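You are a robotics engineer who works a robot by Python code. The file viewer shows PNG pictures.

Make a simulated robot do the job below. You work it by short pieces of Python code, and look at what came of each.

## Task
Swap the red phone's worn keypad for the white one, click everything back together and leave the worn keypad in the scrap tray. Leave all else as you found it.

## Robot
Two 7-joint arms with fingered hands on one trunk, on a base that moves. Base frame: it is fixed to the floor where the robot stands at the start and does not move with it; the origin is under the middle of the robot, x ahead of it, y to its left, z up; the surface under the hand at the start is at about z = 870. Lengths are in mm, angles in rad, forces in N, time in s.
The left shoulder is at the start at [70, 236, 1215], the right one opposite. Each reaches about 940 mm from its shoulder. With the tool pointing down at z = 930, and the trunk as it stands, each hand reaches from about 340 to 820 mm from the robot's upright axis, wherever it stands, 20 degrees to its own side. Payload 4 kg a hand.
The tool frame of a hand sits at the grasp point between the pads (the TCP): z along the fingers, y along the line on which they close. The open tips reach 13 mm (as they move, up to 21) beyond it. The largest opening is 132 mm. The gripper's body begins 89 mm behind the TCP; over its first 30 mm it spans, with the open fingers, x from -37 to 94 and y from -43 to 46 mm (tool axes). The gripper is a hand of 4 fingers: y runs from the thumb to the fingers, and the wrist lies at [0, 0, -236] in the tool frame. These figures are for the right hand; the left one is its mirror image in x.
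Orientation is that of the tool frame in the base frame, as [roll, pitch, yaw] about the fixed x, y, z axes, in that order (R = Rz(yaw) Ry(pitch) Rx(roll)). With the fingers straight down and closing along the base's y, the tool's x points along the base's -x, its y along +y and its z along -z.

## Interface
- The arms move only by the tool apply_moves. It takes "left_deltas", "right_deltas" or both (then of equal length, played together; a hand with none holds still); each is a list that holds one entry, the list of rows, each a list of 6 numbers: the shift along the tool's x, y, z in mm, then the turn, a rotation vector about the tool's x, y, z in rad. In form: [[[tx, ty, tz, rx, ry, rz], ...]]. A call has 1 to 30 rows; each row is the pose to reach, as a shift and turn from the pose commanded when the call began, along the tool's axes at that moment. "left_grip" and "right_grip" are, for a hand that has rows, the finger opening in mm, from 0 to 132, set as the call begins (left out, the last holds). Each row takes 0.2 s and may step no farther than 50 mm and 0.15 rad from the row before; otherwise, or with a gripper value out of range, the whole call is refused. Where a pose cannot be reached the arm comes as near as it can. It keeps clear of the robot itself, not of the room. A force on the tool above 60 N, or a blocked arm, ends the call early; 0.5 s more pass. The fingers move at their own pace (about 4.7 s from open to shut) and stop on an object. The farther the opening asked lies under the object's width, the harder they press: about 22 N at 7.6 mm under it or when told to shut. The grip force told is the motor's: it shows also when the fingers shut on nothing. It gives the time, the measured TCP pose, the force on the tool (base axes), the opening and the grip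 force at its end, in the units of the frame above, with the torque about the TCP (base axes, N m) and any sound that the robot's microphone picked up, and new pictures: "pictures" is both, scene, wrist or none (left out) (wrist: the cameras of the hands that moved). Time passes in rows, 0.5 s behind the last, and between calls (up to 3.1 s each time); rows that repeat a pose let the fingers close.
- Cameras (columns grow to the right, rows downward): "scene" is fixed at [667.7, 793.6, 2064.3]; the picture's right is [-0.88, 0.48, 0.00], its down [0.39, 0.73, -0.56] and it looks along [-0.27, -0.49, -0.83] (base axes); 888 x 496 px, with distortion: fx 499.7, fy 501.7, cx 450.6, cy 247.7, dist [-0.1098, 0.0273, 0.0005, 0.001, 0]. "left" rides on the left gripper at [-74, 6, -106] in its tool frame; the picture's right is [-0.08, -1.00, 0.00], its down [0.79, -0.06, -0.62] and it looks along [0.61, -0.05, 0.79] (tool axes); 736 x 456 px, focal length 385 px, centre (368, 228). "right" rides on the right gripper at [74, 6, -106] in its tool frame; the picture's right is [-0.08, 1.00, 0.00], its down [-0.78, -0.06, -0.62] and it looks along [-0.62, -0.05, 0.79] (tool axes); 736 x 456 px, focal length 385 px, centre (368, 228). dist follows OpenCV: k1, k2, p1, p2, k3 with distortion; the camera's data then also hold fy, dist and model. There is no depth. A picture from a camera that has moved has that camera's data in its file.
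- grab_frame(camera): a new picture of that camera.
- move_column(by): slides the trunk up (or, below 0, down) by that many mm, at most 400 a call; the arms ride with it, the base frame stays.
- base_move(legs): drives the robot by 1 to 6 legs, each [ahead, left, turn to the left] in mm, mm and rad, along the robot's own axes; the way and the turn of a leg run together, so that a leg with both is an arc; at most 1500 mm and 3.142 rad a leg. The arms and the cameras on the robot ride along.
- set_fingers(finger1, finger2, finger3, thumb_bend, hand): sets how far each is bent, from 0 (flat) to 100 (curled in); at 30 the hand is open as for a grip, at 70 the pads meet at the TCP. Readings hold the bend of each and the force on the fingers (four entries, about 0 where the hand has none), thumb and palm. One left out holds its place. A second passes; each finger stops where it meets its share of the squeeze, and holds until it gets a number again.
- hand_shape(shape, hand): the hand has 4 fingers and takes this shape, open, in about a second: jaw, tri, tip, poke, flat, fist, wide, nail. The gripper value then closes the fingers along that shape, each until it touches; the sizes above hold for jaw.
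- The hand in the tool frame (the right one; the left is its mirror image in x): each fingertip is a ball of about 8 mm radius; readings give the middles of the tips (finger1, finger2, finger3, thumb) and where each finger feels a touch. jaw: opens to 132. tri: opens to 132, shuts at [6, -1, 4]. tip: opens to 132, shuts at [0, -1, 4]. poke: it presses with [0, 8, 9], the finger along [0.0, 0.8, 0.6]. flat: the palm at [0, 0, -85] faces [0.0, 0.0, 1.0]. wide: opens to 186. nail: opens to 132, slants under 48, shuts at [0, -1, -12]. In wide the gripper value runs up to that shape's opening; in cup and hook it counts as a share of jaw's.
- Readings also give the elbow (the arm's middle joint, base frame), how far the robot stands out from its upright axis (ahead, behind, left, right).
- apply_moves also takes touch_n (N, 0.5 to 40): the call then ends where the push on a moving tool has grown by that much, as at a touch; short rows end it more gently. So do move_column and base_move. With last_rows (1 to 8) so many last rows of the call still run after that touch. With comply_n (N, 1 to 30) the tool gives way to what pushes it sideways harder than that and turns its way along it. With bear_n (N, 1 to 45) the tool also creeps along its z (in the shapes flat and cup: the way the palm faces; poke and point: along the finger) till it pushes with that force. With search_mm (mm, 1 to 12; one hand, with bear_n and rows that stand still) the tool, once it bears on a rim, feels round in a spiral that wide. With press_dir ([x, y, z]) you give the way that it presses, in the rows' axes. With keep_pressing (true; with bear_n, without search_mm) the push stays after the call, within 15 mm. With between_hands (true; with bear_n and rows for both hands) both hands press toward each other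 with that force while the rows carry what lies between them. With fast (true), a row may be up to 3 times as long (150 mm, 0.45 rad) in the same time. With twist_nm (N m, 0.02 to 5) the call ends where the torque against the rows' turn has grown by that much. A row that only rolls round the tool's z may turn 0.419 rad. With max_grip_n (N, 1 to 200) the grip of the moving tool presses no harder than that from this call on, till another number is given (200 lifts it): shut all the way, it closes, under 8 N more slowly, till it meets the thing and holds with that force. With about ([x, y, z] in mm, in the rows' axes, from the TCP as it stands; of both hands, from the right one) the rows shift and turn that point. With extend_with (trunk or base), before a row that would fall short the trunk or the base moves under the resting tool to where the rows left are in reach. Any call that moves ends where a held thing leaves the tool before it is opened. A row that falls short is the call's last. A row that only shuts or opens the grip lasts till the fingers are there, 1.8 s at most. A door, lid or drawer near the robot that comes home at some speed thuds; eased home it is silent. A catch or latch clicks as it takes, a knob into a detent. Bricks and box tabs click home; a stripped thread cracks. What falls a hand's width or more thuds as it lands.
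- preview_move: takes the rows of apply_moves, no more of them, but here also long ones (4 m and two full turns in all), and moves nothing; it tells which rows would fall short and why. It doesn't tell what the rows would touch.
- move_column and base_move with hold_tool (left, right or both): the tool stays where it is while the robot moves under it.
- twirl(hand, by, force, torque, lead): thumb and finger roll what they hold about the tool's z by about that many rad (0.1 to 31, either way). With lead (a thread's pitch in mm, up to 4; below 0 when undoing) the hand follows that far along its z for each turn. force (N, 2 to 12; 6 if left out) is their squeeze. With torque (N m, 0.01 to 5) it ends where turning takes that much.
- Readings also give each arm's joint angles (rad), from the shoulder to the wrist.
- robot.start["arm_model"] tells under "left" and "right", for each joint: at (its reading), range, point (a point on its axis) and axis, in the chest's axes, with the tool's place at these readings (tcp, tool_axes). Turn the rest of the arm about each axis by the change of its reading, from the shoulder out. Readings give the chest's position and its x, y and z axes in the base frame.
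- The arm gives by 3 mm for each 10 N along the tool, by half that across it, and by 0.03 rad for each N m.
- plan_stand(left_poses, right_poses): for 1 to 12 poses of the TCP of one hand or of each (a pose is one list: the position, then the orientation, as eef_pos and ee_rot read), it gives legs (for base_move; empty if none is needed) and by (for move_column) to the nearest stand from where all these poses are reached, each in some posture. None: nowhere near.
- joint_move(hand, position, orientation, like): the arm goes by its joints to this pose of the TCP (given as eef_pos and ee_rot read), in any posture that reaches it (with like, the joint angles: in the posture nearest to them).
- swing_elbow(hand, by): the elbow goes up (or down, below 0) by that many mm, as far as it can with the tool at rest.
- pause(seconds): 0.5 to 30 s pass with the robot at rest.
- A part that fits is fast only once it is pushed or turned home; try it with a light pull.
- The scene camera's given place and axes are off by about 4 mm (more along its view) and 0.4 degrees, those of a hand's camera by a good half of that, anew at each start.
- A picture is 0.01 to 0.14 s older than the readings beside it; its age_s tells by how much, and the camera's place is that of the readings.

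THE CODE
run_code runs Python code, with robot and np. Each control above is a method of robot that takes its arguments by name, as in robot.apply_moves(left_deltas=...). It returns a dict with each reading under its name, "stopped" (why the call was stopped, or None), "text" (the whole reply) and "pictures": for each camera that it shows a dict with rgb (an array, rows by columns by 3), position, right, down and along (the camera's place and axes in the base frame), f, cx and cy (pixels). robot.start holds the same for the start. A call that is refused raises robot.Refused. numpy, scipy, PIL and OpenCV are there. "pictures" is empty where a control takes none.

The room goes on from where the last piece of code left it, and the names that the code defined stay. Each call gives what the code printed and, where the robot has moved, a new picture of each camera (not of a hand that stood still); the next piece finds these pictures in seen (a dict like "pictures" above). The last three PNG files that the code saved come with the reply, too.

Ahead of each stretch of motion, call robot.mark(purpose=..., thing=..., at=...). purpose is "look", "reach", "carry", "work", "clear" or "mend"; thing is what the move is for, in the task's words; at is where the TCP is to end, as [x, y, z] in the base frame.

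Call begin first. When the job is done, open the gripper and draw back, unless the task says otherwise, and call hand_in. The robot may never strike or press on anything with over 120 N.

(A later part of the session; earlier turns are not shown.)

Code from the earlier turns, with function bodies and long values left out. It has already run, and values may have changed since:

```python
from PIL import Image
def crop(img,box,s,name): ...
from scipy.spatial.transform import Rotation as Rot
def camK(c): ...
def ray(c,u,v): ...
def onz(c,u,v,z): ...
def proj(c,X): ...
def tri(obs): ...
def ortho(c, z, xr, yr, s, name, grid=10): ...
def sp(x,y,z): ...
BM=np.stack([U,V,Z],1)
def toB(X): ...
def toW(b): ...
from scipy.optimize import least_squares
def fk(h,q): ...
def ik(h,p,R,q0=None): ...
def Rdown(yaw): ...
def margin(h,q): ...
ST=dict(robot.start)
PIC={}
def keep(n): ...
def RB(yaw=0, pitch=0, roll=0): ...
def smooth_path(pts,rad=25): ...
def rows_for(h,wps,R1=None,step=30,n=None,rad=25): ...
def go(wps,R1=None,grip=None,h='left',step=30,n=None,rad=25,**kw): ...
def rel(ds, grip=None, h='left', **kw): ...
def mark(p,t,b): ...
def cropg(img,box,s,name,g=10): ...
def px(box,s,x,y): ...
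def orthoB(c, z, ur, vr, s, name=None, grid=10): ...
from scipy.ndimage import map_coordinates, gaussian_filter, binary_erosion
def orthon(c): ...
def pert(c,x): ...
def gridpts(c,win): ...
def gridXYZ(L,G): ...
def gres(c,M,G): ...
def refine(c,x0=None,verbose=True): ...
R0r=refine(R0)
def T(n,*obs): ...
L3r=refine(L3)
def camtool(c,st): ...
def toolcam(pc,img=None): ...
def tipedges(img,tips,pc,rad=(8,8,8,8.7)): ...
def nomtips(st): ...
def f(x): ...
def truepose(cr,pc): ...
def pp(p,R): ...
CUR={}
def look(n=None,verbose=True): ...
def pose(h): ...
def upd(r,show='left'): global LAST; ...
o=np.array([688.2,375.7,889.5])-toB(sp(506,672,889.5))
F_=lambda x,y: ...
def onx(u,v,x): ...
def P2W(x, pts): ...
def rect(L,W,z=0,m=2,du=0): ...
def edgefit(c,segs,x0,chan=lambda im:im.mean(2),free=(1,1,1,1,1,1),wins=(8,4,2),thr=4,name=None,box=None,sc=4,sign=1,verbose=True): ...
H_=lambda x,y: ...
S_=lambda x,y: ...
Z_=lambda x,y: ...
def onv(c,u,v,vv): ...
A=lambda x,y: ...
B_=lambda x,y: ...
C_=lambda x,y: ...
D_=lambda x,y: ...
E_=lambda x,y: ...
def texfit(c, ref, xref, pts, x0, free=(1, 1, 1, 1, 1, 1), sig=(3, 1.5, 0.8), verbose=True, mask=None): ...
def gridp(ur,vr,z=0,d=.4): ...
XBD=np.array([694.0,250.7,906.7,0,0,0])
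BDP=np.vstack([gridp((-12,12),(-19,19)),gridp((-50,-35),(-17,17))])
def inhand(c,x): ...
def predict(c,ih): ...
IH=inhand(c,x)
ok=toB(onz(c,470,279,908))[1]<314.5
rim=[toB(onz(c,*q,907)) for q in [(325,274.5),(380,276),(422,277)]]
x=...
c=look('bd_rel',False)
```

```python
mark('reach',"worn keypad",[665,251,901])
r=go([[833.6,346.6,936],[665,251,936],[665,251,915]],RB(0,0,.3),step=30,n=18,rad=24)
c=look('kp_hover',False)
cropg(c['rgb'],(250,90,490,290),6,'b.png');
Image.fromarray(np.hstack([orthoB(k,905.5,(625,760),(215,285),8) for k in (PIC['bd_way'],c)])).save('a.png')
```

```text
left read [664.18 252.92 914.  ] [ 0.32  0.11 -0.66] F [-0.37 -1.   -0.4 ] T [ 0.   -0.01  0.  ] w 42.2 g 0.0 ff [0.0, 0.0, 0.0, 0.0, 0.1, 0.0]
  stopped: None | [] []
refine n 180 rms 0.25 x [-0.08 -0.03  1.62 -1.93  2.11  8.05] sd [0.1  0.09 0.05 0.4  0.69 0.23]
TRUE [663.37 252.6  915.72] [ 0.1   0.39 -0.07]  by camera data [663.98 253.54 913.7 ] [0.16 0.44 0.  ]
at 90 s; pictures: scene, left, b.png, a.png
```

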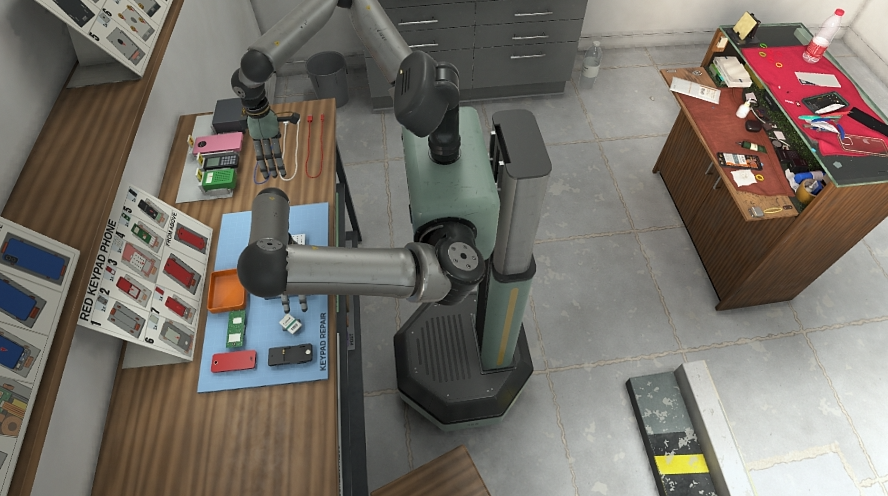

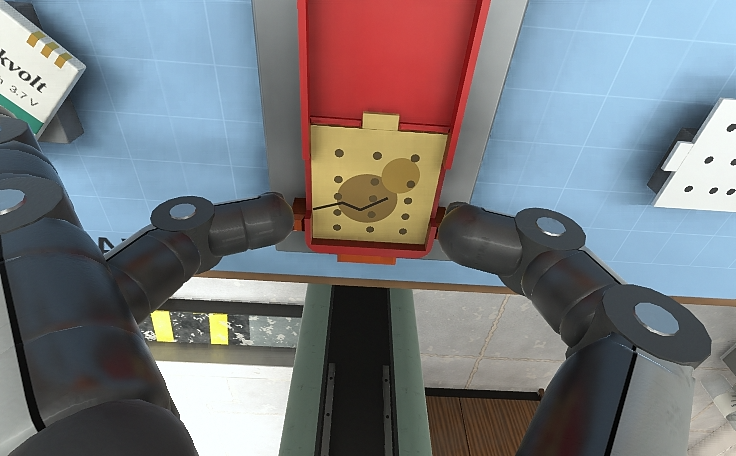

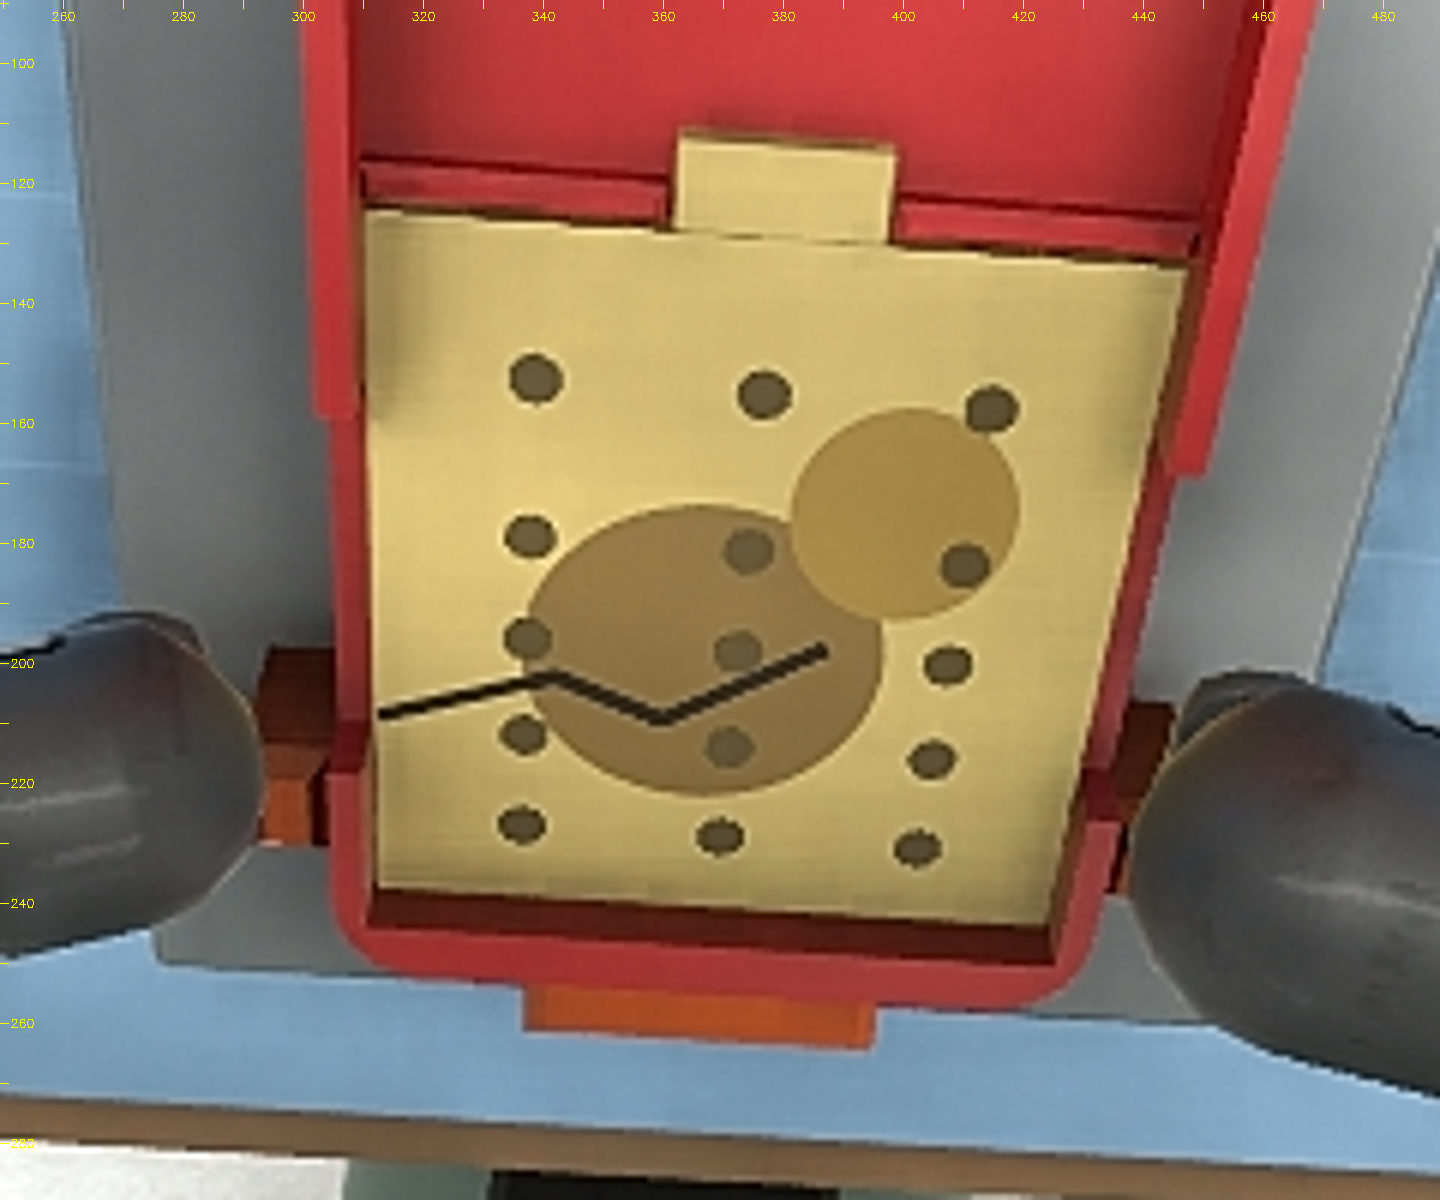

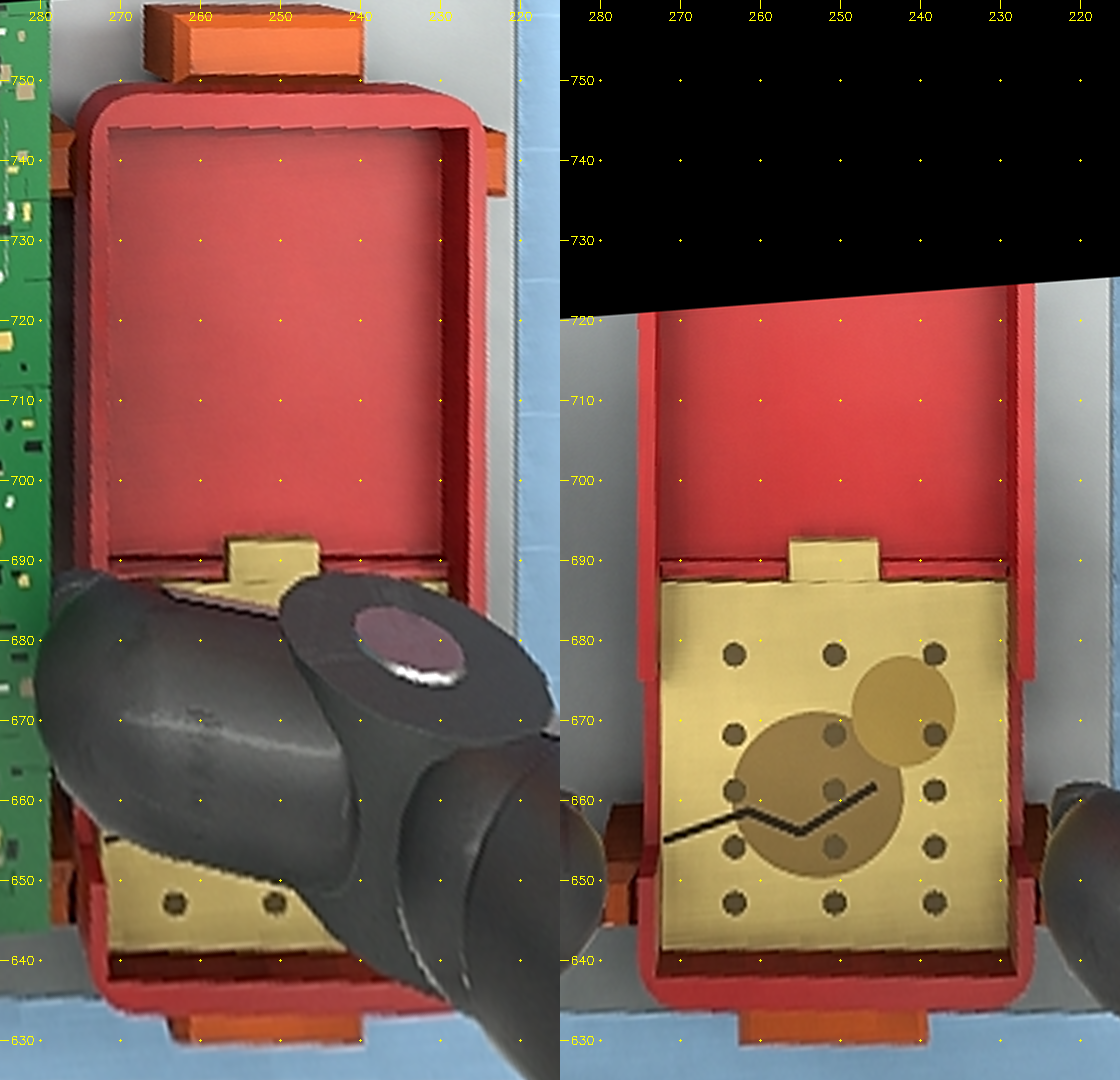

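```python
KD=np.array([(a,b,0) for a in (14,3.9,-3.1,-10.1,-17.1) for b in (12.5,0,-12.5)])
def dotfit(c,x0,skip=(),free=(1,1,1,1,1,1),verbose=True):
    x=np.array(x0,float);g=c['rgb'].astype(float).mean(2);fr=np.array(free,bool)
    for it,rad in enumerate((3.2,2.6,2.2)):
        obs=[];ids=[]
        loc=np.array([(a,b,0) for a in np.arange(-rad,rad+.01,.1) for b in np.arange(-rad,rad+.01,.1) if a*a+b*b<=rad*rad])
        for i,d in enumerate(KD):
            if i in skip: continue
            q=proj(c,P2W(x,d+loc))
            if q[:,0].max()>734 or q[:,1].min()<1 or q[:,0].min()<1: continue
            v=map_coordinates(g,[q[:,1],q[:,0]],order=1);lo,hi=np.percentile(v,[8,75])
            w=v<(lo+hi)/2
            if hi-lo<40 or not(4.5<w.sum()*.01<9.5): continue
            obs.append(proj(c,P2W(x,d+loc[w].mean(0)))[0]);ids.append(i)
        obs=np.array(obs)
        def f(y):
            z=x.copy();z[fr]=y;return (proj(c,P2W(z,KD[ids]))-obs).ravel()
        s=least_squares(f,x[fr],loss='soft_l1',f_scale=.3);x[fr]=s.x
    if verbose: print('dots',x,'n',len(ids),'rms',round(np.std(s.fun),2))
    return x
XKP=dotfit(c,[664.3,250.7,905.5,0,0,0],skip=(4,7,10));
XW=dotfit(L3r,[679.5,115.2,893.3,0,0,90]);dotfit(PIC['cover_up'],XW);dotfit(R0r,XW)
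r=go([[665,250.8,908],[665,250.8,901.3]],RB(0,0,.35),n=4)
c=look('kp_pre',False)
dotfit(c,XKP,skip=(4,7,10));
```

```text
dots [664.18 250.71 905.37  -0.25  -0.07   0.13] n 12 rms 0.13
dots [679.5  115.29 893.37   0.11  -0.14  89.91] n 15 rms 0.06
dots [679.5  115.28 893.33   0.06  -0.14  89.93] n 15 rms 0.06
dots [679.63 115.46 893.32  -0.03   0.12  89.81] n 15 rms 0.07
left read [664.22 251.11 898.7 ] [ 0.38 -0.23 -0.43] F [ 0.05  0.44 -0.3 ] T [-0.02 -0.02  0.01] w 42.2 g 0.1 ff [0.1, 0.0, 0.0, 0.1, 0.0, 0.1]
  stopped: None | [] []
refine n 153 rms 0.28 x [ 1.    1.49  0.44 -1.51  3.4   7.34] sd [0.09 0.09 0.05 0.43 0.71 0.27]
TRUE [663.98 250.08 900.44] [0.32 0.02 0.05]  by camera data [663.64 249.4  899.51] [ 0.35 -0.01  0.16]
dots [664.19 250.68 905.43  -0.11  -0.07   0.15] n 11 rms 0.14
at 91 s; pictures: scene, left
```

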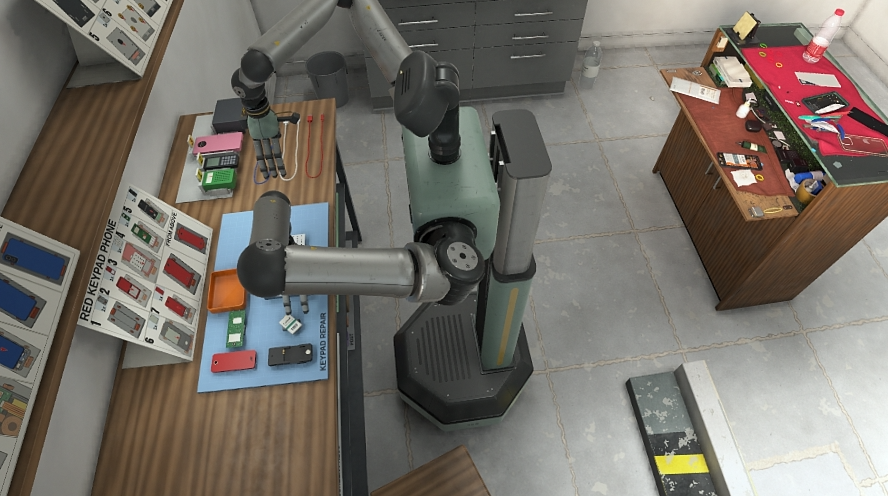

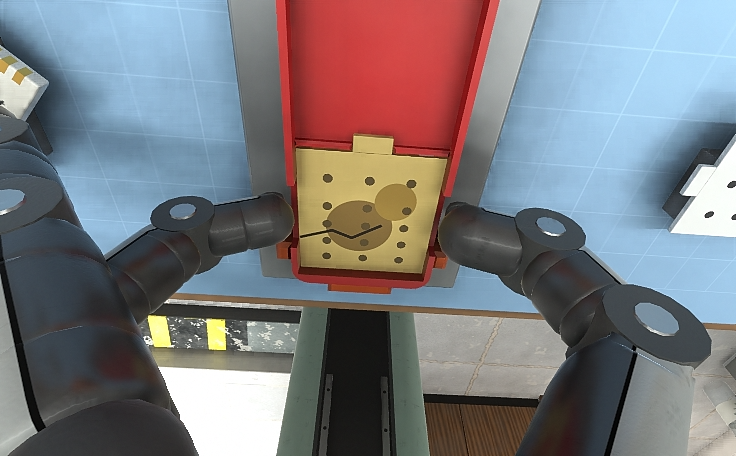

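```python
r=rel([[.5,.4,.8]]*4,grip=25,max_grip_n=6)
c=look('kp_grip',False);dotfit(c,XKP,skip=(4,7,10))
if 32<ST['left_grip_width']<38 and ST['left_grasp_force']>3:
    mark('carry',"worn keypad",[866,246,886])
    r=rel([[0,0,z] for z in (1,2.5,5,8,11)])
    c=look('kp_pull',False);x=XKP.copy();x[2]+=10;x=dotfit(c,x,skip=(4,7,10))
print(ST['left_fingertips'])
```

```text
left read [664.37 248.18 900.4 ] [ 0.26 -0.17 -0.48] F [-0.84 -4.27  0.6 ] T [ 0.05 -0.   -0.03] w 25.0 g 5.6 ff [0.1, 0.0, 0.1, 0.0, 5.4, 0.1]
  stopped: stopped in row 4 (left hand): the held thing left the tool; the commanded pose is now the measured one | ['stopped in row 4 (left hand): the held thing left the tool; the commanded pose is now the measured one'] [('left_touch', [None, None, None, [0.5, -18.3, -3.8]])]
refine n 147 rms 0.27 x [ 1.45  0.85 -0.76  0.86  4.28  7.96] sd [0.1  0.11 0.05 0.54 0.78 0.29]
TRUE [664.65 247.5  902.18] [ 0.17 -0.03 -0.03]  by camera data [663.96 247.27 902.4 ] [ 0.07 -0.11  0.04]
dots [664.58 251.13 906.47  -1.5   -0.27  -0.09] n 9 rms 0.21
[[-22.6, 83.9, 1.4], [0.4, 15.5, -12.6], [23.2, 79.9, 3.2], [-0.5, -25.2, -12.4]]
at 93 s; pictures: scene, left
```

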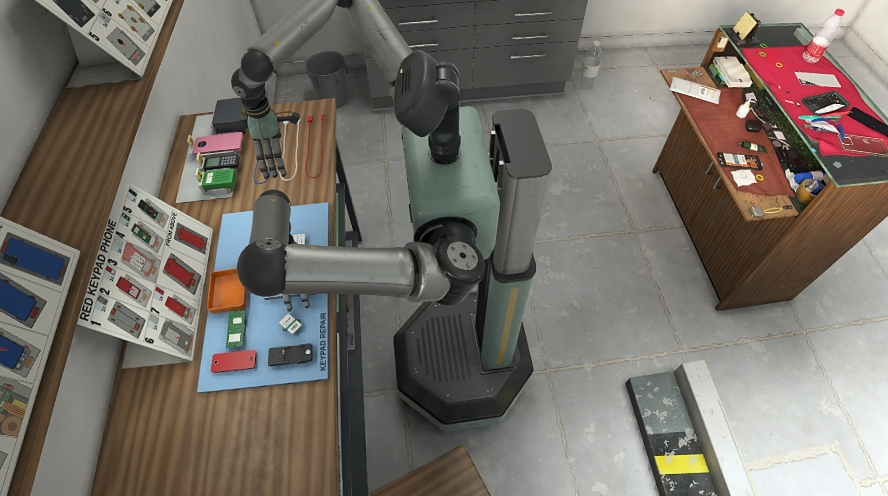

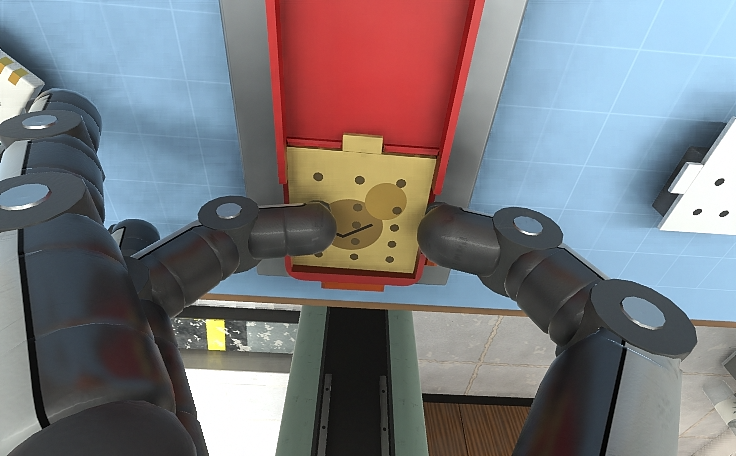

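```python
mark('mend',"worn keypad",[664.8,250.7,901.1])
r=rel([[0,1,0],[0,2.2,0],[0,2.8,-.3],[0,2.8,-1.1]],grip=43)
c=look('kp_pre',False);dotfit(c,XKP,skip=(4,7,10));print(ST['left_fingertips'])
```

```text
left read [664.13 252.47 899.1 ] [ 0.44 -0.17 -0.43] F [ 0.01 -0.32  2.2 ] T [-0.03  0.02  0.  ] w 42.3 g 0.1 ff [0.1, 0.1, 0.0, 0.0, 1.4, 0.0]
  stopped: None | [] [('left_touch', [None, None, None, [2.0, -24.1, -2.9]])]
refine n 166 rms 0.29 x [-0.37 -0.17  0.67 -0.77  2.35  7.63] sd [0.09 0.08 0.05 0.37 0.67 0.25]
TRUE [664.93 251.68 900.83] [ 0.22 -0.09  0.06]  by camera data [665.85 252.61 899.75] [ 0.2  -0.06  0.15]
dots [664.36 251.08 905.44  -0.12  -0.2    0.03] n 12 rms 0.12
[[-23.5, 101.7, -11.8], [0.3, 29.6, -11.1], [22.6, 103.3, -12.6], [0.1, -31.0, -12.5]]
at 96 s; pictures: scene, left
```

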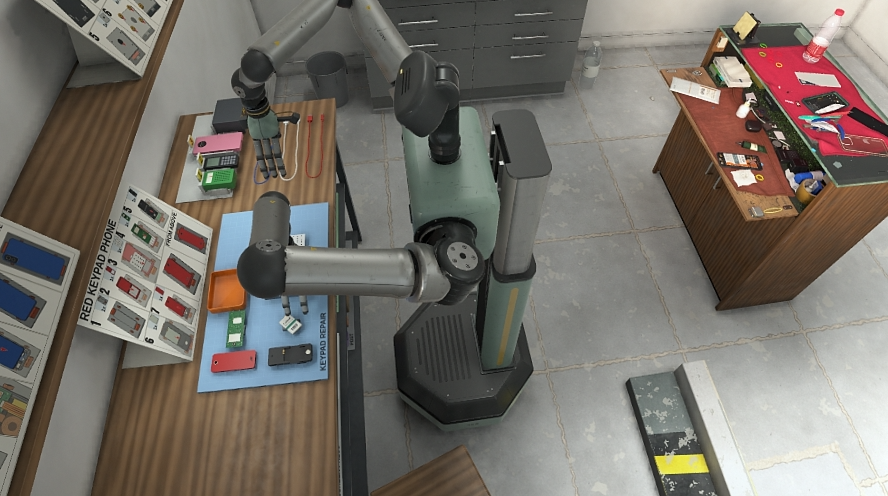

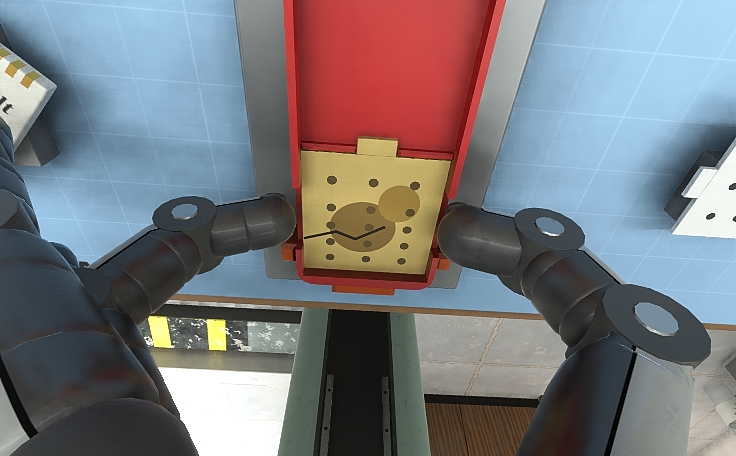

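```python
mark('reach',"worn keypad",[664.9,251.3,901])
r=rel([[0,-.3,0]]*4,grip=25,max_grip_n=6)
c=look('kp_grip',False);dotfit(c,XKP,skip=(4,7,10))
if 32<ST['left_grip_width']<37.5 and ST['left_grasp_force']>3:
    mark('carry',"worn keypad",[866,246,886])
    r=rel([[0,0,z] for z in (1,2.5,5,8,11)])
    c=look('kp_pull',False);x=XKP.copy();x[2]+=9;x=dotfit(c,x,skip=(4,7,10))
print(ST['left_fingertips'])
```

```text
left read [664.28 252.64 899.1 ] [ 0.44 -0.29 -0.43] F [-0.3  -0.33  1.8 ] T [0.03 0.   0.  ] w 37.8 g 6.0 ff [0.1, 5.4, 0.1, 0.1, 6.4, 0.0]
  stopped: None | [] [('left_touch', [None, [-5.0, 22.0, -3.0], None, [0.9, -23.2, -3.5]])]
refine n 147 rms 0.29 x [-0.16 -0.3   0.41 -0.5   3.39  7.04] sd [0.1  0.1  0.05 0.5  0.78 0.29]
TRUE [665.16 251.85 900.54] [ 0.25 -0.04  0.08]  by camera data [665.98 252.84 899.64] [ 0.23 -0.07  0.21]
dots [664.43 251.09 905.48  -0.14  -0.21   0.04] n 12 rms 0.14
[[-22.8, 85.8, 1.6], [0.4, 27.1, -11.2], [22.5, 87.3, 0.1], [-0.2, -27.9, -12.1]]
at 97 s; pictures: scene, left
```

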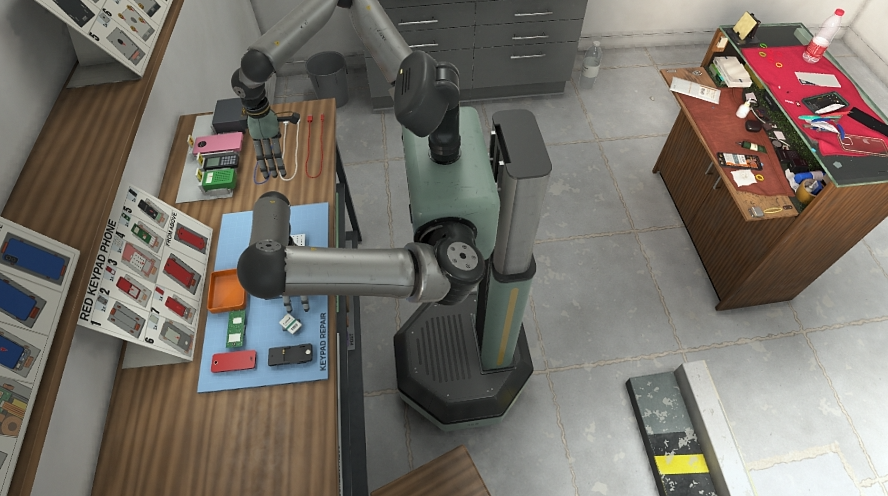

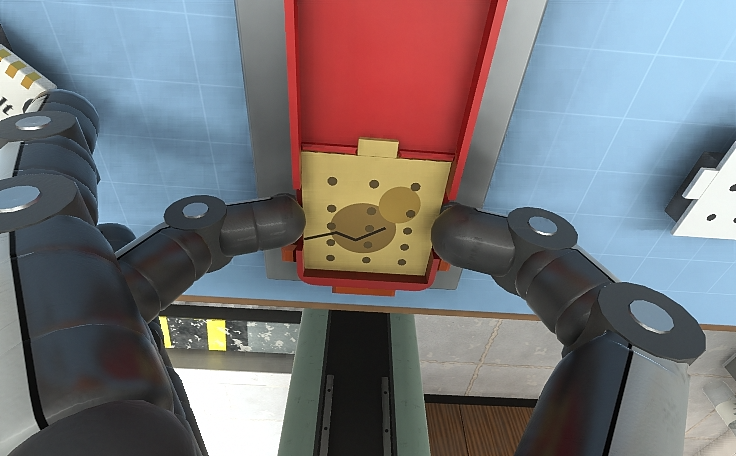

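```python
mark('mend',"worn keypad",[665,251.4,901])
r=rel([[0,0,0],[0,-.2,.15,.5,0,0],[0,-.4,.3,1.0,0,0]],max_grip_n=2)
c=look('kp_grip',False);dotfit(c,XKP,skip=(4,7,10))
print(ST['left_fingertips'])
cropg(np.clip(c['rgb']*1.5,0,255).astype(np.uint8),(250,160,490,290),6,'b.png');
```

```text
left read [664.56 251.35 899.3 ] [ 1.18 -0.29 -0.37] F [0.63 0.03 1.1 ] T [-0.02  0.06 -0.01] w 36.4 g 2.0 ff [0.1, 1.7, 0.0, 0.0, 2.8, 0.1]
  stopped: None | [] [('left_touch', [None, [-0.1, 21.0, -2.9], None, [1.4, -22.0, -2.5]])]
refine n 155 rms 0.3 x [ 0.58  0.45 -1.01 -0.27  3.2   8.13] sd [0.1  0.1  0.05 0.45 0.76 0.28]
TRUE [664.14 251.08 901.2 ] [ 1.12 -0.08  0.11]  by camera data [664.2  251.38 901.73] [ 1.07 -0.1   0.17]
dots [663.96 250.92 905.76   0.66  -0.22   0.01] n 12 rms 0.14
[[-22.9, 93.1, -5.0], [-0.3, 25.1, -10.9], [22.9, 93.2, -5.8], [-0.2, -27.9, -12.1]]
at 99 s; pictures: scene, b.png
```

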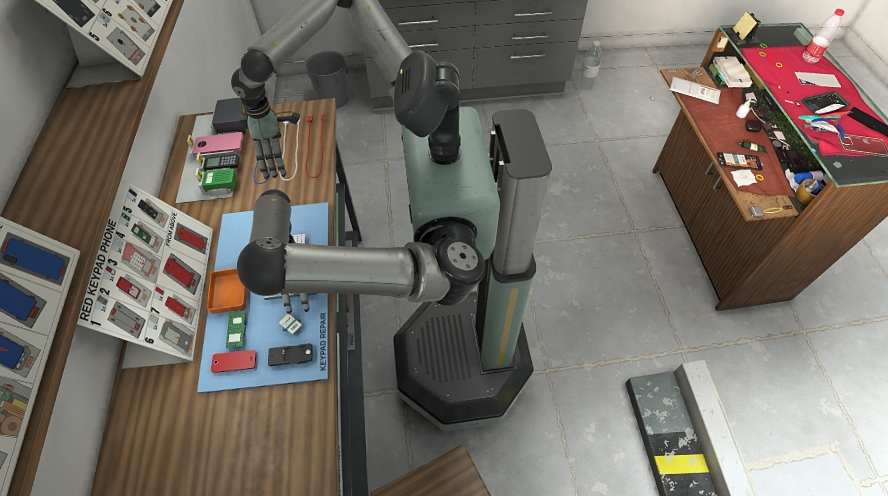

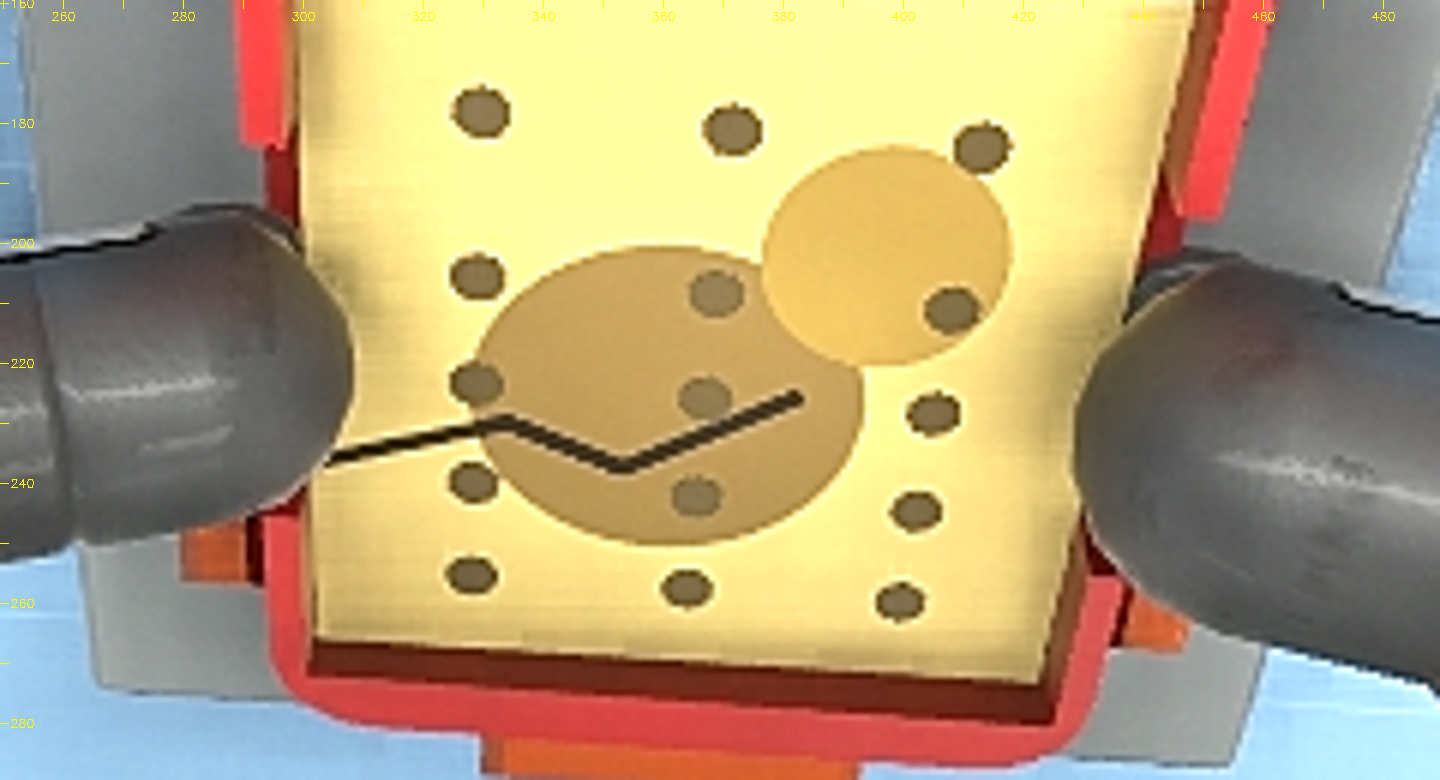

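```python
print('joints',onx(184,211,-9.5),onx(548,226,-10.5),onx(655,318,-12))
mark('carry',"worn keypad",[866,262,889])
r=rel([[0,0,z] for z in (1,2.5,5,8,12)],max_grip_n=3.5)
c=look('kp_pull',False);x=XKP.copy();x[2]+=toB(CUR['p'])[2]-901;x=dotfit(c,x,skip=(4,7,10));IH=inhand(c,x);print(IH[0])
print(ST['left_fingertips'])
c3=PIC['bd_r3']
print([toB(onz(c3,*q,907)).round(1).tolist() for q in [(314,290),(330,278),(480,282),(320,415),(335,422),(475,427),(490,418),(530,335)]])
print([toB(onz(c3,*q,882.5)).round(1).tolist() for q in [(332,385),(476,390),(510,300),(332,290)]])
```

```text
joints [ -9.5   50.56 -19.35] [-10.5  -50.8  -17.15] [-12.   -61.36 -50.46]
left read [664.02 251.36 912.3 ] [ 1.35 -0.23 -0.31] F [-0.07  1.04 -0.5 ] T [-0.    0.03  0.04] w 35.7 g 3.4 ff [0.1, 3.0, 0.1, 0.0, 3.0, 0.0]
  stopped: None | [] [('left_touch', [None, [-0.4, 20.9, -2.8], None, [0.1, -21.5, -2.4]])]
refine n 179 rms 0.25 x [-0.27  1.    0.33 -1.47  2.28  7.7 ] sd [0.09 0.09 0.05 0.41 0.66 0.23]
TRUE [664.19 251.19 913.74] [ 1.11 -0.08  0.13]  by camera data [665.   251.03 913.  ] [ 1.14 -0.05  0.22]
dots [664.   251.18 918.23   0.02  -0.22   0.03] n 12 rms 0.16
[ 0.18  0.09 -4.5 ]
[[-22.8, 90.3, -3.2], [-0.3, 25.1, -10.9], [22.3, 89.3, -2.1], [-0.5, -28.1, -11.8]]
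[[816.0, 302.4, 907.0], [822.2, 309.7, 907.0], [880.8, 313.3, 907.0], [819.4, 202.0, 907.0], [828.1, 194.9, 907.0], [908.5, 197.9, 907.0], [914.2, 209.1, 907.0], [911.3, 283.1, 907.0]]
[[824.3, 191.5, 882.5], [915.1, 195.3, 882.5], [910.8, 278.6, 882.5], [821.8, 277.0, 882.5]]
at 100 s; pictures: scene, left
```

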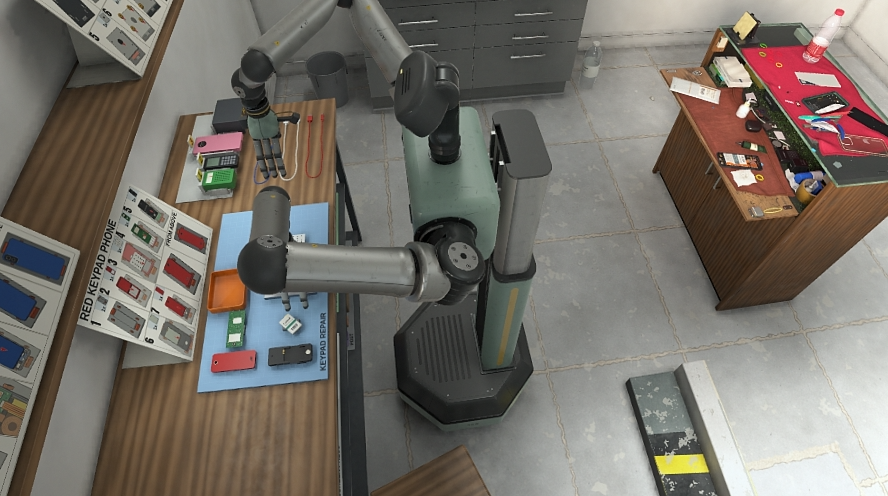

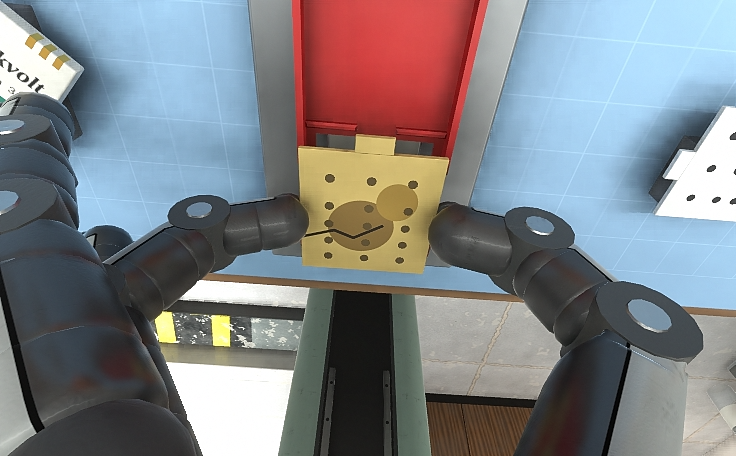

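```python
r=go([[668,251.5,932],[866,265,932],[866,265,897]],RB(0,0,6),step=32,n=13,rad=22)
c=look('kp_tray',False);print(predict(c,IH))
```

```text
left read [867.01 264.   895.  ] [ 6.05 -0.4  -0.66] F [ 0.76 -0.03  1.4 ] T [-0.04 -0.01 -0.01] w 35.7 g 3.5 ff [0.0, 3.0, 0.0, 0.0, 2.9, 0.1]
  stopped: None | [] [('left_touch', [None, [-0.4, 21.1, -3.3], None, [0.6, -22.0, -2.6]])]
refine n 283 rms 0.2 x [ 1.89  1.7  -1.47 -4.03  3.46  6.99] sd [0.03 0.04 0.03 0.14 0.14 0.14]
TRUE [867.23 263.6  896.2 ] [ 5.79 -0.23  0.03]  by camera data [865.99 262.96 897.19] [ 5.96 -0.26  0.15]
[867.03 263.23 900.68   4.7   -0.36  -0.09]
at 104 s; pictures: scene, left
```

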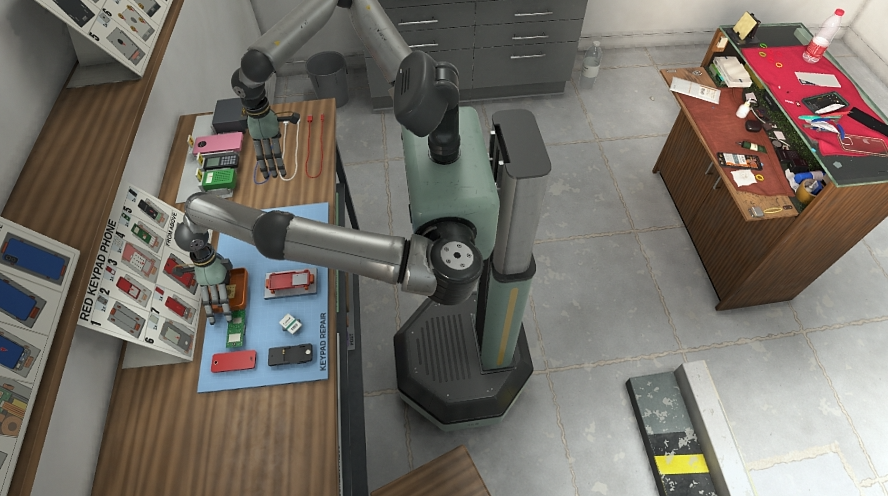

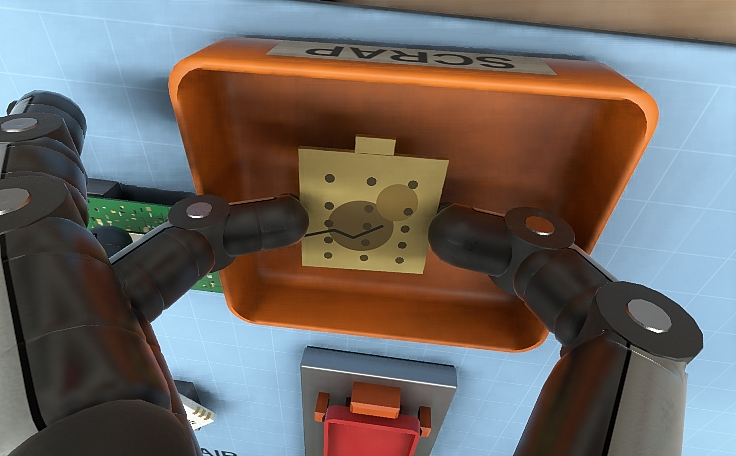

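```python
mark('clear',"worn keypad",[867,263.6,896])
r=rel([[0,0,-.5]]*2,grip=44)
c=look('kp_rel',False)
rows=rows_for('left',[[867,263.6,936],[679.5,116,932],[679.5,116,889]],RB(90,0,.5),step=30,n=18,rad=24)
pv=robot.preview_move(left_deltas=[rows]);print(pv['text'])
print(ST['left_joint angles'])
```

```text
left read [866.83 263.61 895.1 ] [ 6.05 -0.4  -0.66] F [-0.04  0.09  0.1 ] T [-0.02  0.02  0.02] w 42.1 g 0.1 ff [0.1, 0.1, 0.0, 0.1, 0.0, 0.1]
  stopped: None | [] []
refine n 281 rms 0.22 x [ 1.59  2.63 -1.26 -4.    3.    7.52] sd [0.03 0.05 0.03 0.16 0.15 0.15]
TRUE [866.86 264.11 896.41] [ 5.77 -0.23  0.06]  by camera data [865.87 262.57 897.22] [ 5.94 -0.24  0.15]
every row is in reach
left fingertips at the last pose, as now bent (base frame): [[590.0, -71.0, 898.0], [648.0, -119.0, 897.0], [571.0, -113.0, 899.0], [705.0, -141.0, 898.0]]
[1.801, -0.222, -2.381, 0.778, -1.164, 0.691, -2.117]
at 105 s; pictures: scene, left
```

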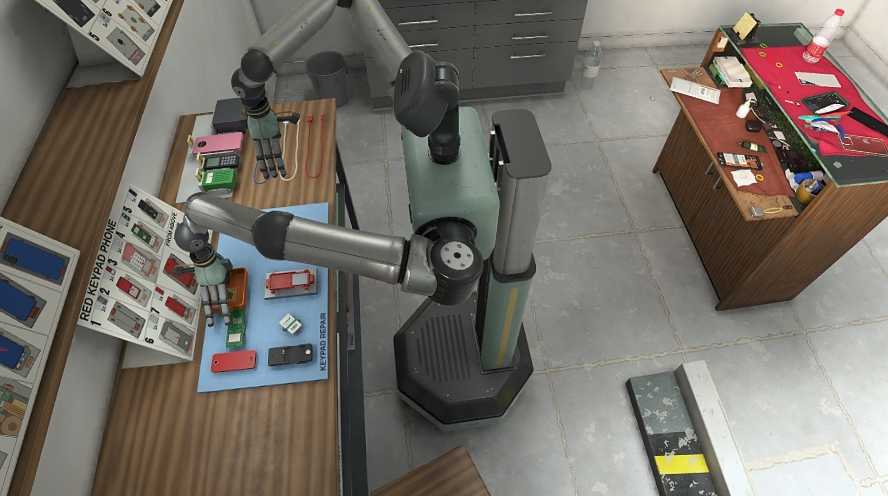

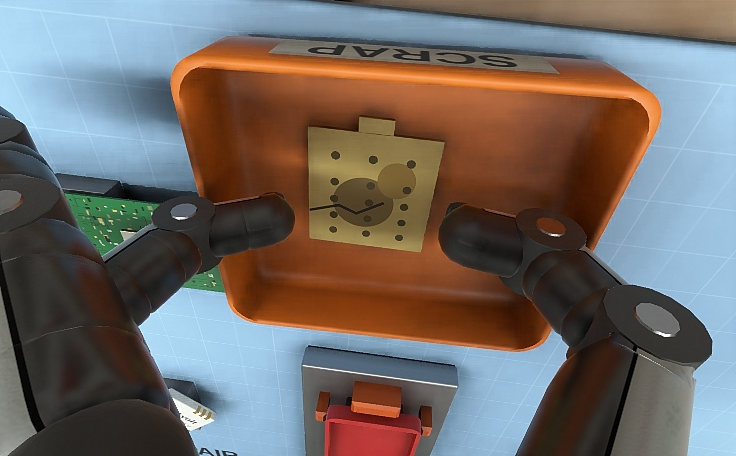

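```python
mark('reach',"white keypad",[679.5,116,889.2])
r=go([[867,264,938],[679.5,116,930],[679.5,116,899]],RB(90,0,.5),step=30,n=18,rad=22)
c=look('wk_hover',False);XW=dotfit(c,XW)
```

```text
left read [677.75 118.29 897.  ] [ 0.78 -0.57 89.2 ] F [0.59 0.97 0.3 ] T [-0.01 -0.01  0.01] w 42.1 g 0.1 ff [0.0, 0.1, 0.1, 0.1, 0.1, 0.0]
  stopped: None | [] []
refine n 420 rms 0.24 x [ 1.45 -0.46  0.28 -1.41 -2.91  8.24] sd [0.04 0.03 0.04 0.23 0.2  0.14]
TRUE [680.03 116.54 898.28] [ 0.54 -0.43 89.69]  by camera data [678.65 117.94 897.5 ] [ 0.87 -0.45 89.75]
dots [679.54 115.43 893.56  -0.11  -0.33  90.05] n 15 rms 0.06
at 110 s; pictures: scene, left
```

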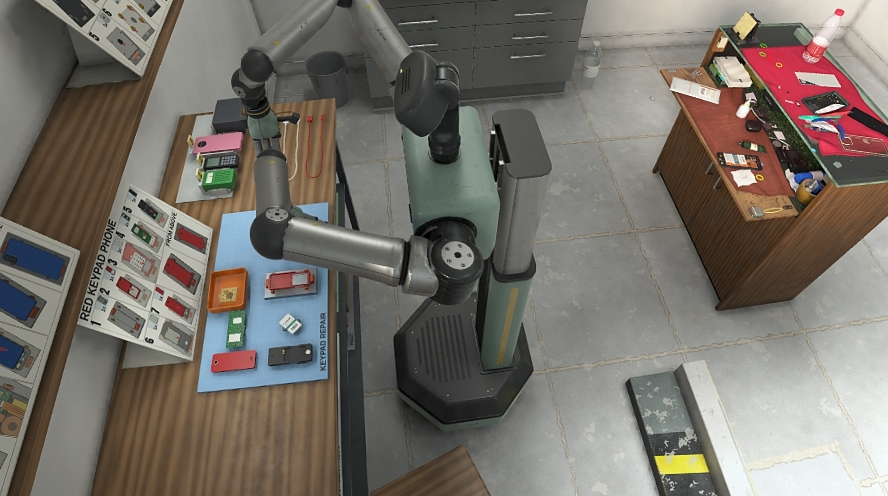

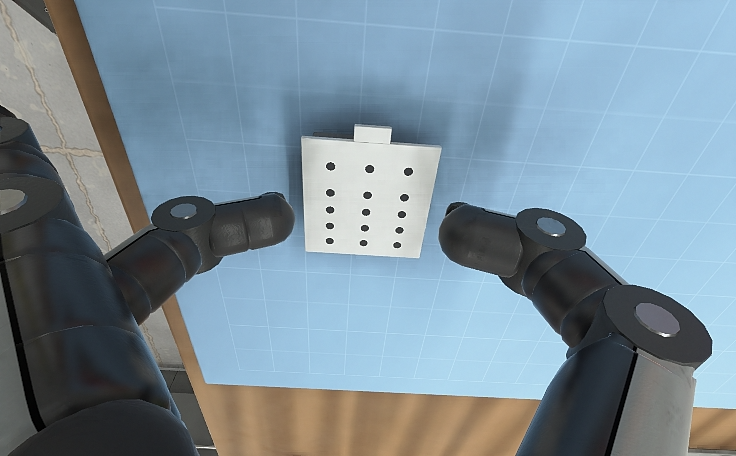

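```python
r=go([[679.4,116,889.1]],RB(90,0,.5),n=4)
c=look('wk_pre',False);x=dotfit(c,XW);ih=inhand(c,x)[0];print(ih)
if -4.95<ih[2]<-4.05:
    r=rel([[0,0,0]]*4,grip=25,max_grip_n=4)
    c=look('wk_grip',False);x=dotfit(c,XW);IH=inhand(c,x);print(IH[0])
```

```text
left read [677.75 118.29 886.5 ] [ 0.38 -0.11 89.65] F [-0.42 -1.44  1.1 ] T [-0.01  0.02 -0.01] w 42.1 g 0.1 ff [0.0, 0.1, 0.0, 0.0, 0.0, 0.0]
  stopped: None | [] []
refine n 409 rms 0.25 x [ 2.6  -0.14  1.12 -1.01 -1.08  8.85] sd [0.04 0.03 0.04 0.23 0.19 0.14]
TRUE [680.28 116.46 889.16] [ 0.17  0.04 90.27]  by camera data [677.89 117.5  887.56] [ 0.4   0.04 90.29]
dots [679.54 115.39 893.47  -0.02  -0.23  89.99] n 15 rms 0.07
[ 1.08  0.76 -4.31]
left read [677.72 118.39 886.8 ] [ 0.38 -0.11 89.6 ] F [0.81 0.41 0.1 ] T [ 0.04 -0.01 -0.01] w 35.5 g 4.2 ff [0.1, 3.6, 0.1, 0.0, 3.3, 0.0]
  stopped: None | [] [('left_touch', [None, [0.2, 20.6, -3.3], None, [0.4, -21.9, -3.1]])]
refine n 406 rms 0.25 x [ 2.54 -0.11  0.59 -0.91 -0.81  8.67] sd [0.04 0.02 0.04 0.23 0.18 0.14]
TRUE [680.04 116.55 888.92] [ 0.18  0.04 90.24]  by camera data [677.76 117.55 887.87] [ 0.39  0.04 90.27]
dots [679.88 115.45 893.54  -0.19  -0.22  90.07] n 15 rms 0.06
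[ 1.11  0.18 -4.62]
at 113 s; pictures: scene, left
```

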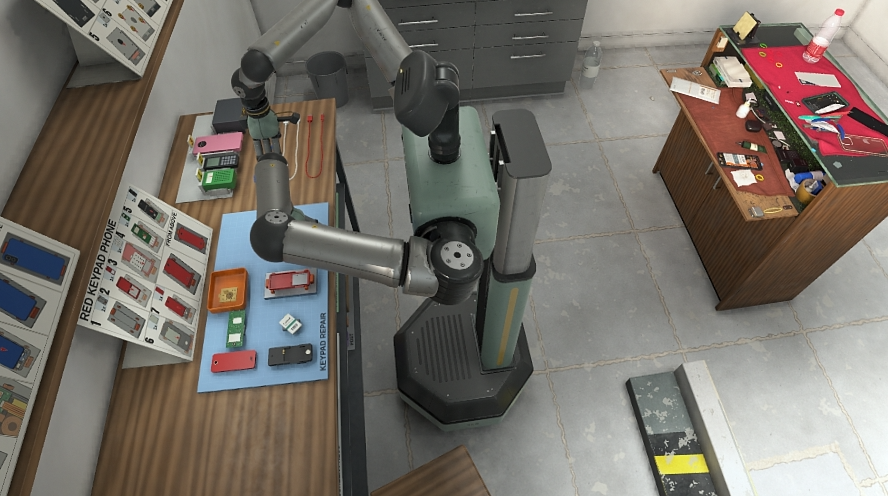

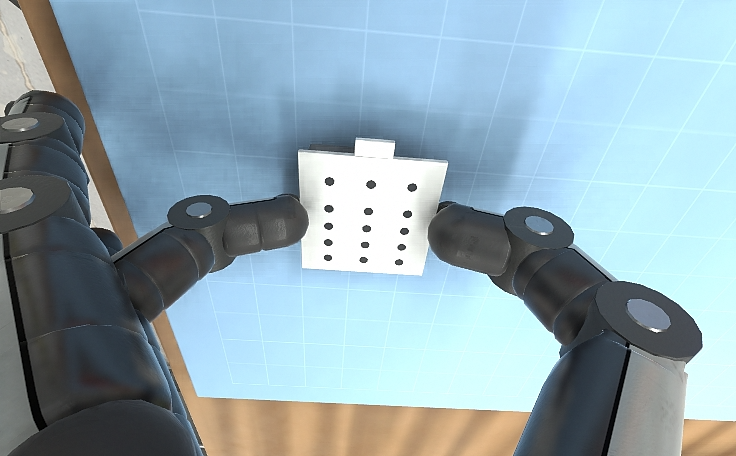

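```python
def toolfor(x,ih):
    Rp=BM@Rot.from_euler('xyz',np.radians(x[3:])).as_matrix();R=Rp@ih[1].T
    return toB(toW(x[:3])-R@ih[0]),R
SEAT_KP=np.array([664.2,250.75,905.4,0,-.1,0.03])
mark('carry',"white keypad",toolfor(SEAT_KP,IH)[0])
p,R=toolfor(SEAT_KP+[0,0,12,0,0,0],IH)
r=go([[680,116.5,934],[p[0],p[1],934],p],R,step=30,n=18,rad=20)
c=look('wk_h1',False);x=dotfit(c,predict(c,IH));IH=inhand(c,x);print(IH[0],x-SEAT_KP)
```

```text
left read [663.16 252.21 911.  ] [ 0.55  0.46 -0.31] F [-0.49  0.45 -0.5 ] T [ 0.06  0.02 -0.02] w 35.5 g 4.3 ff [0.1, 3.5, 0.0, 0.1, 3.3, 0.1]
  stopped: None | [] [('left_touch', [None, [0.2, 20.8, -2.7], None, [-0.6, -22.4, -2.7]])]
refine n 186 rms 0.25 x [ 0.14  0.98  0.97 -0.15  2.37 11.1 ] sd [0.09 0.08 0.05 0.37 0.6  0.22]
TRUE [664.2  251.23 913.33] [0.4  0.69 0.36]  by camera data [664.59 251.21 911.96] [0.35 0.72 0.25]
dots [663.21 251.44 918.    -0.04   0.42   0.16] n 15 rms 0.06
[ 1.05  0.25 -4.66] [-0.99  0.69 12.6  -0.04  0.52  0.13]
at 116 s; pictures: scene, left
```

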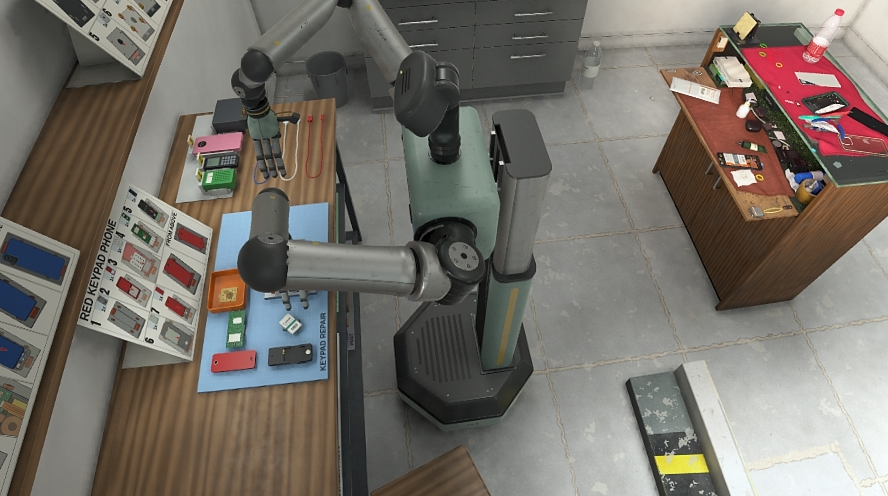

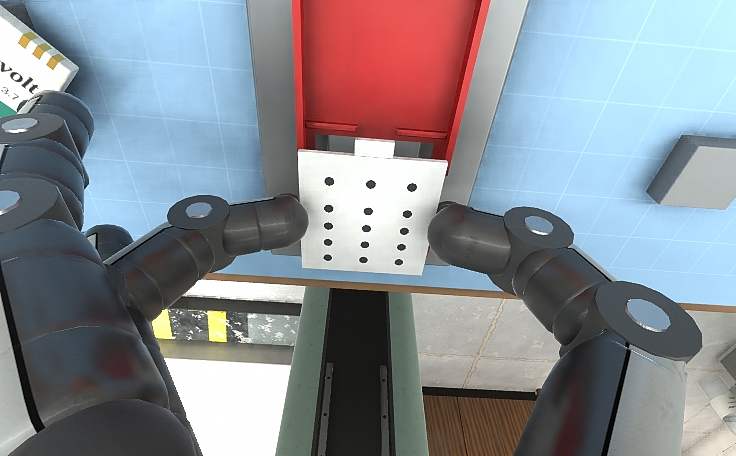

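```python
def step(x,tgt,n=3,rot=True,**kw):
    d=np.array(tgt,float)-x;rows=[]
    for k in range(1,n+1):
        f=min(1,2*k/n) if n>1 else 1;t=k/n;g=1-(1-t)**1.5
        rows.append(np.r_[d[0]*f,d[1]*f,d[2]*g,(d[3:]*f if rot else np.zeros(3))])
    return rel(rows,**kw)
r=step(x,SEAT_KP+[.2,0,7,0,0,0])
c=look('wk_h2',False);x=dotfit(c,predict(c,IH));print(inhand(c,x)[0],x-SEAT_KP)
```

```text
left read [665.83 251.08 905.2 ] [ 0.66  0.   -0.43] F [ 0.76 -0.03 -0.2 ] T [-0.02  0.02  0.01] w 35.5 g 3.6 ff [0.1, 3.5, 0.0, 0.0, 3.2, 0.1]
  stopped: None | [] [('left_touch', [None, [0.3, 21.6, -2.6], None, [0.4, -22.1, -2.9]])]
refine n 168 rms 0.27 x [ 0.88  0.38  1.64 -1.72  2.5   9.17] sd [0.09 0.09 0.05 0.42 0.67 0.25]
TRUE [665.56 250.53 907.81] [0.44 0.32 0.16]  by camera data [665.23 251.12 905.75] [0.48 0.34 0.16]
dots [664.55 250.73 912.49   0.01   0.03  -0.05] n 15 rms 0.06
[ 1.03  0.25 -4.68] [ 0.35 -0.02  7.09  0.01  0.13 -0.08]
at 117 s; pictures: scene, left
```

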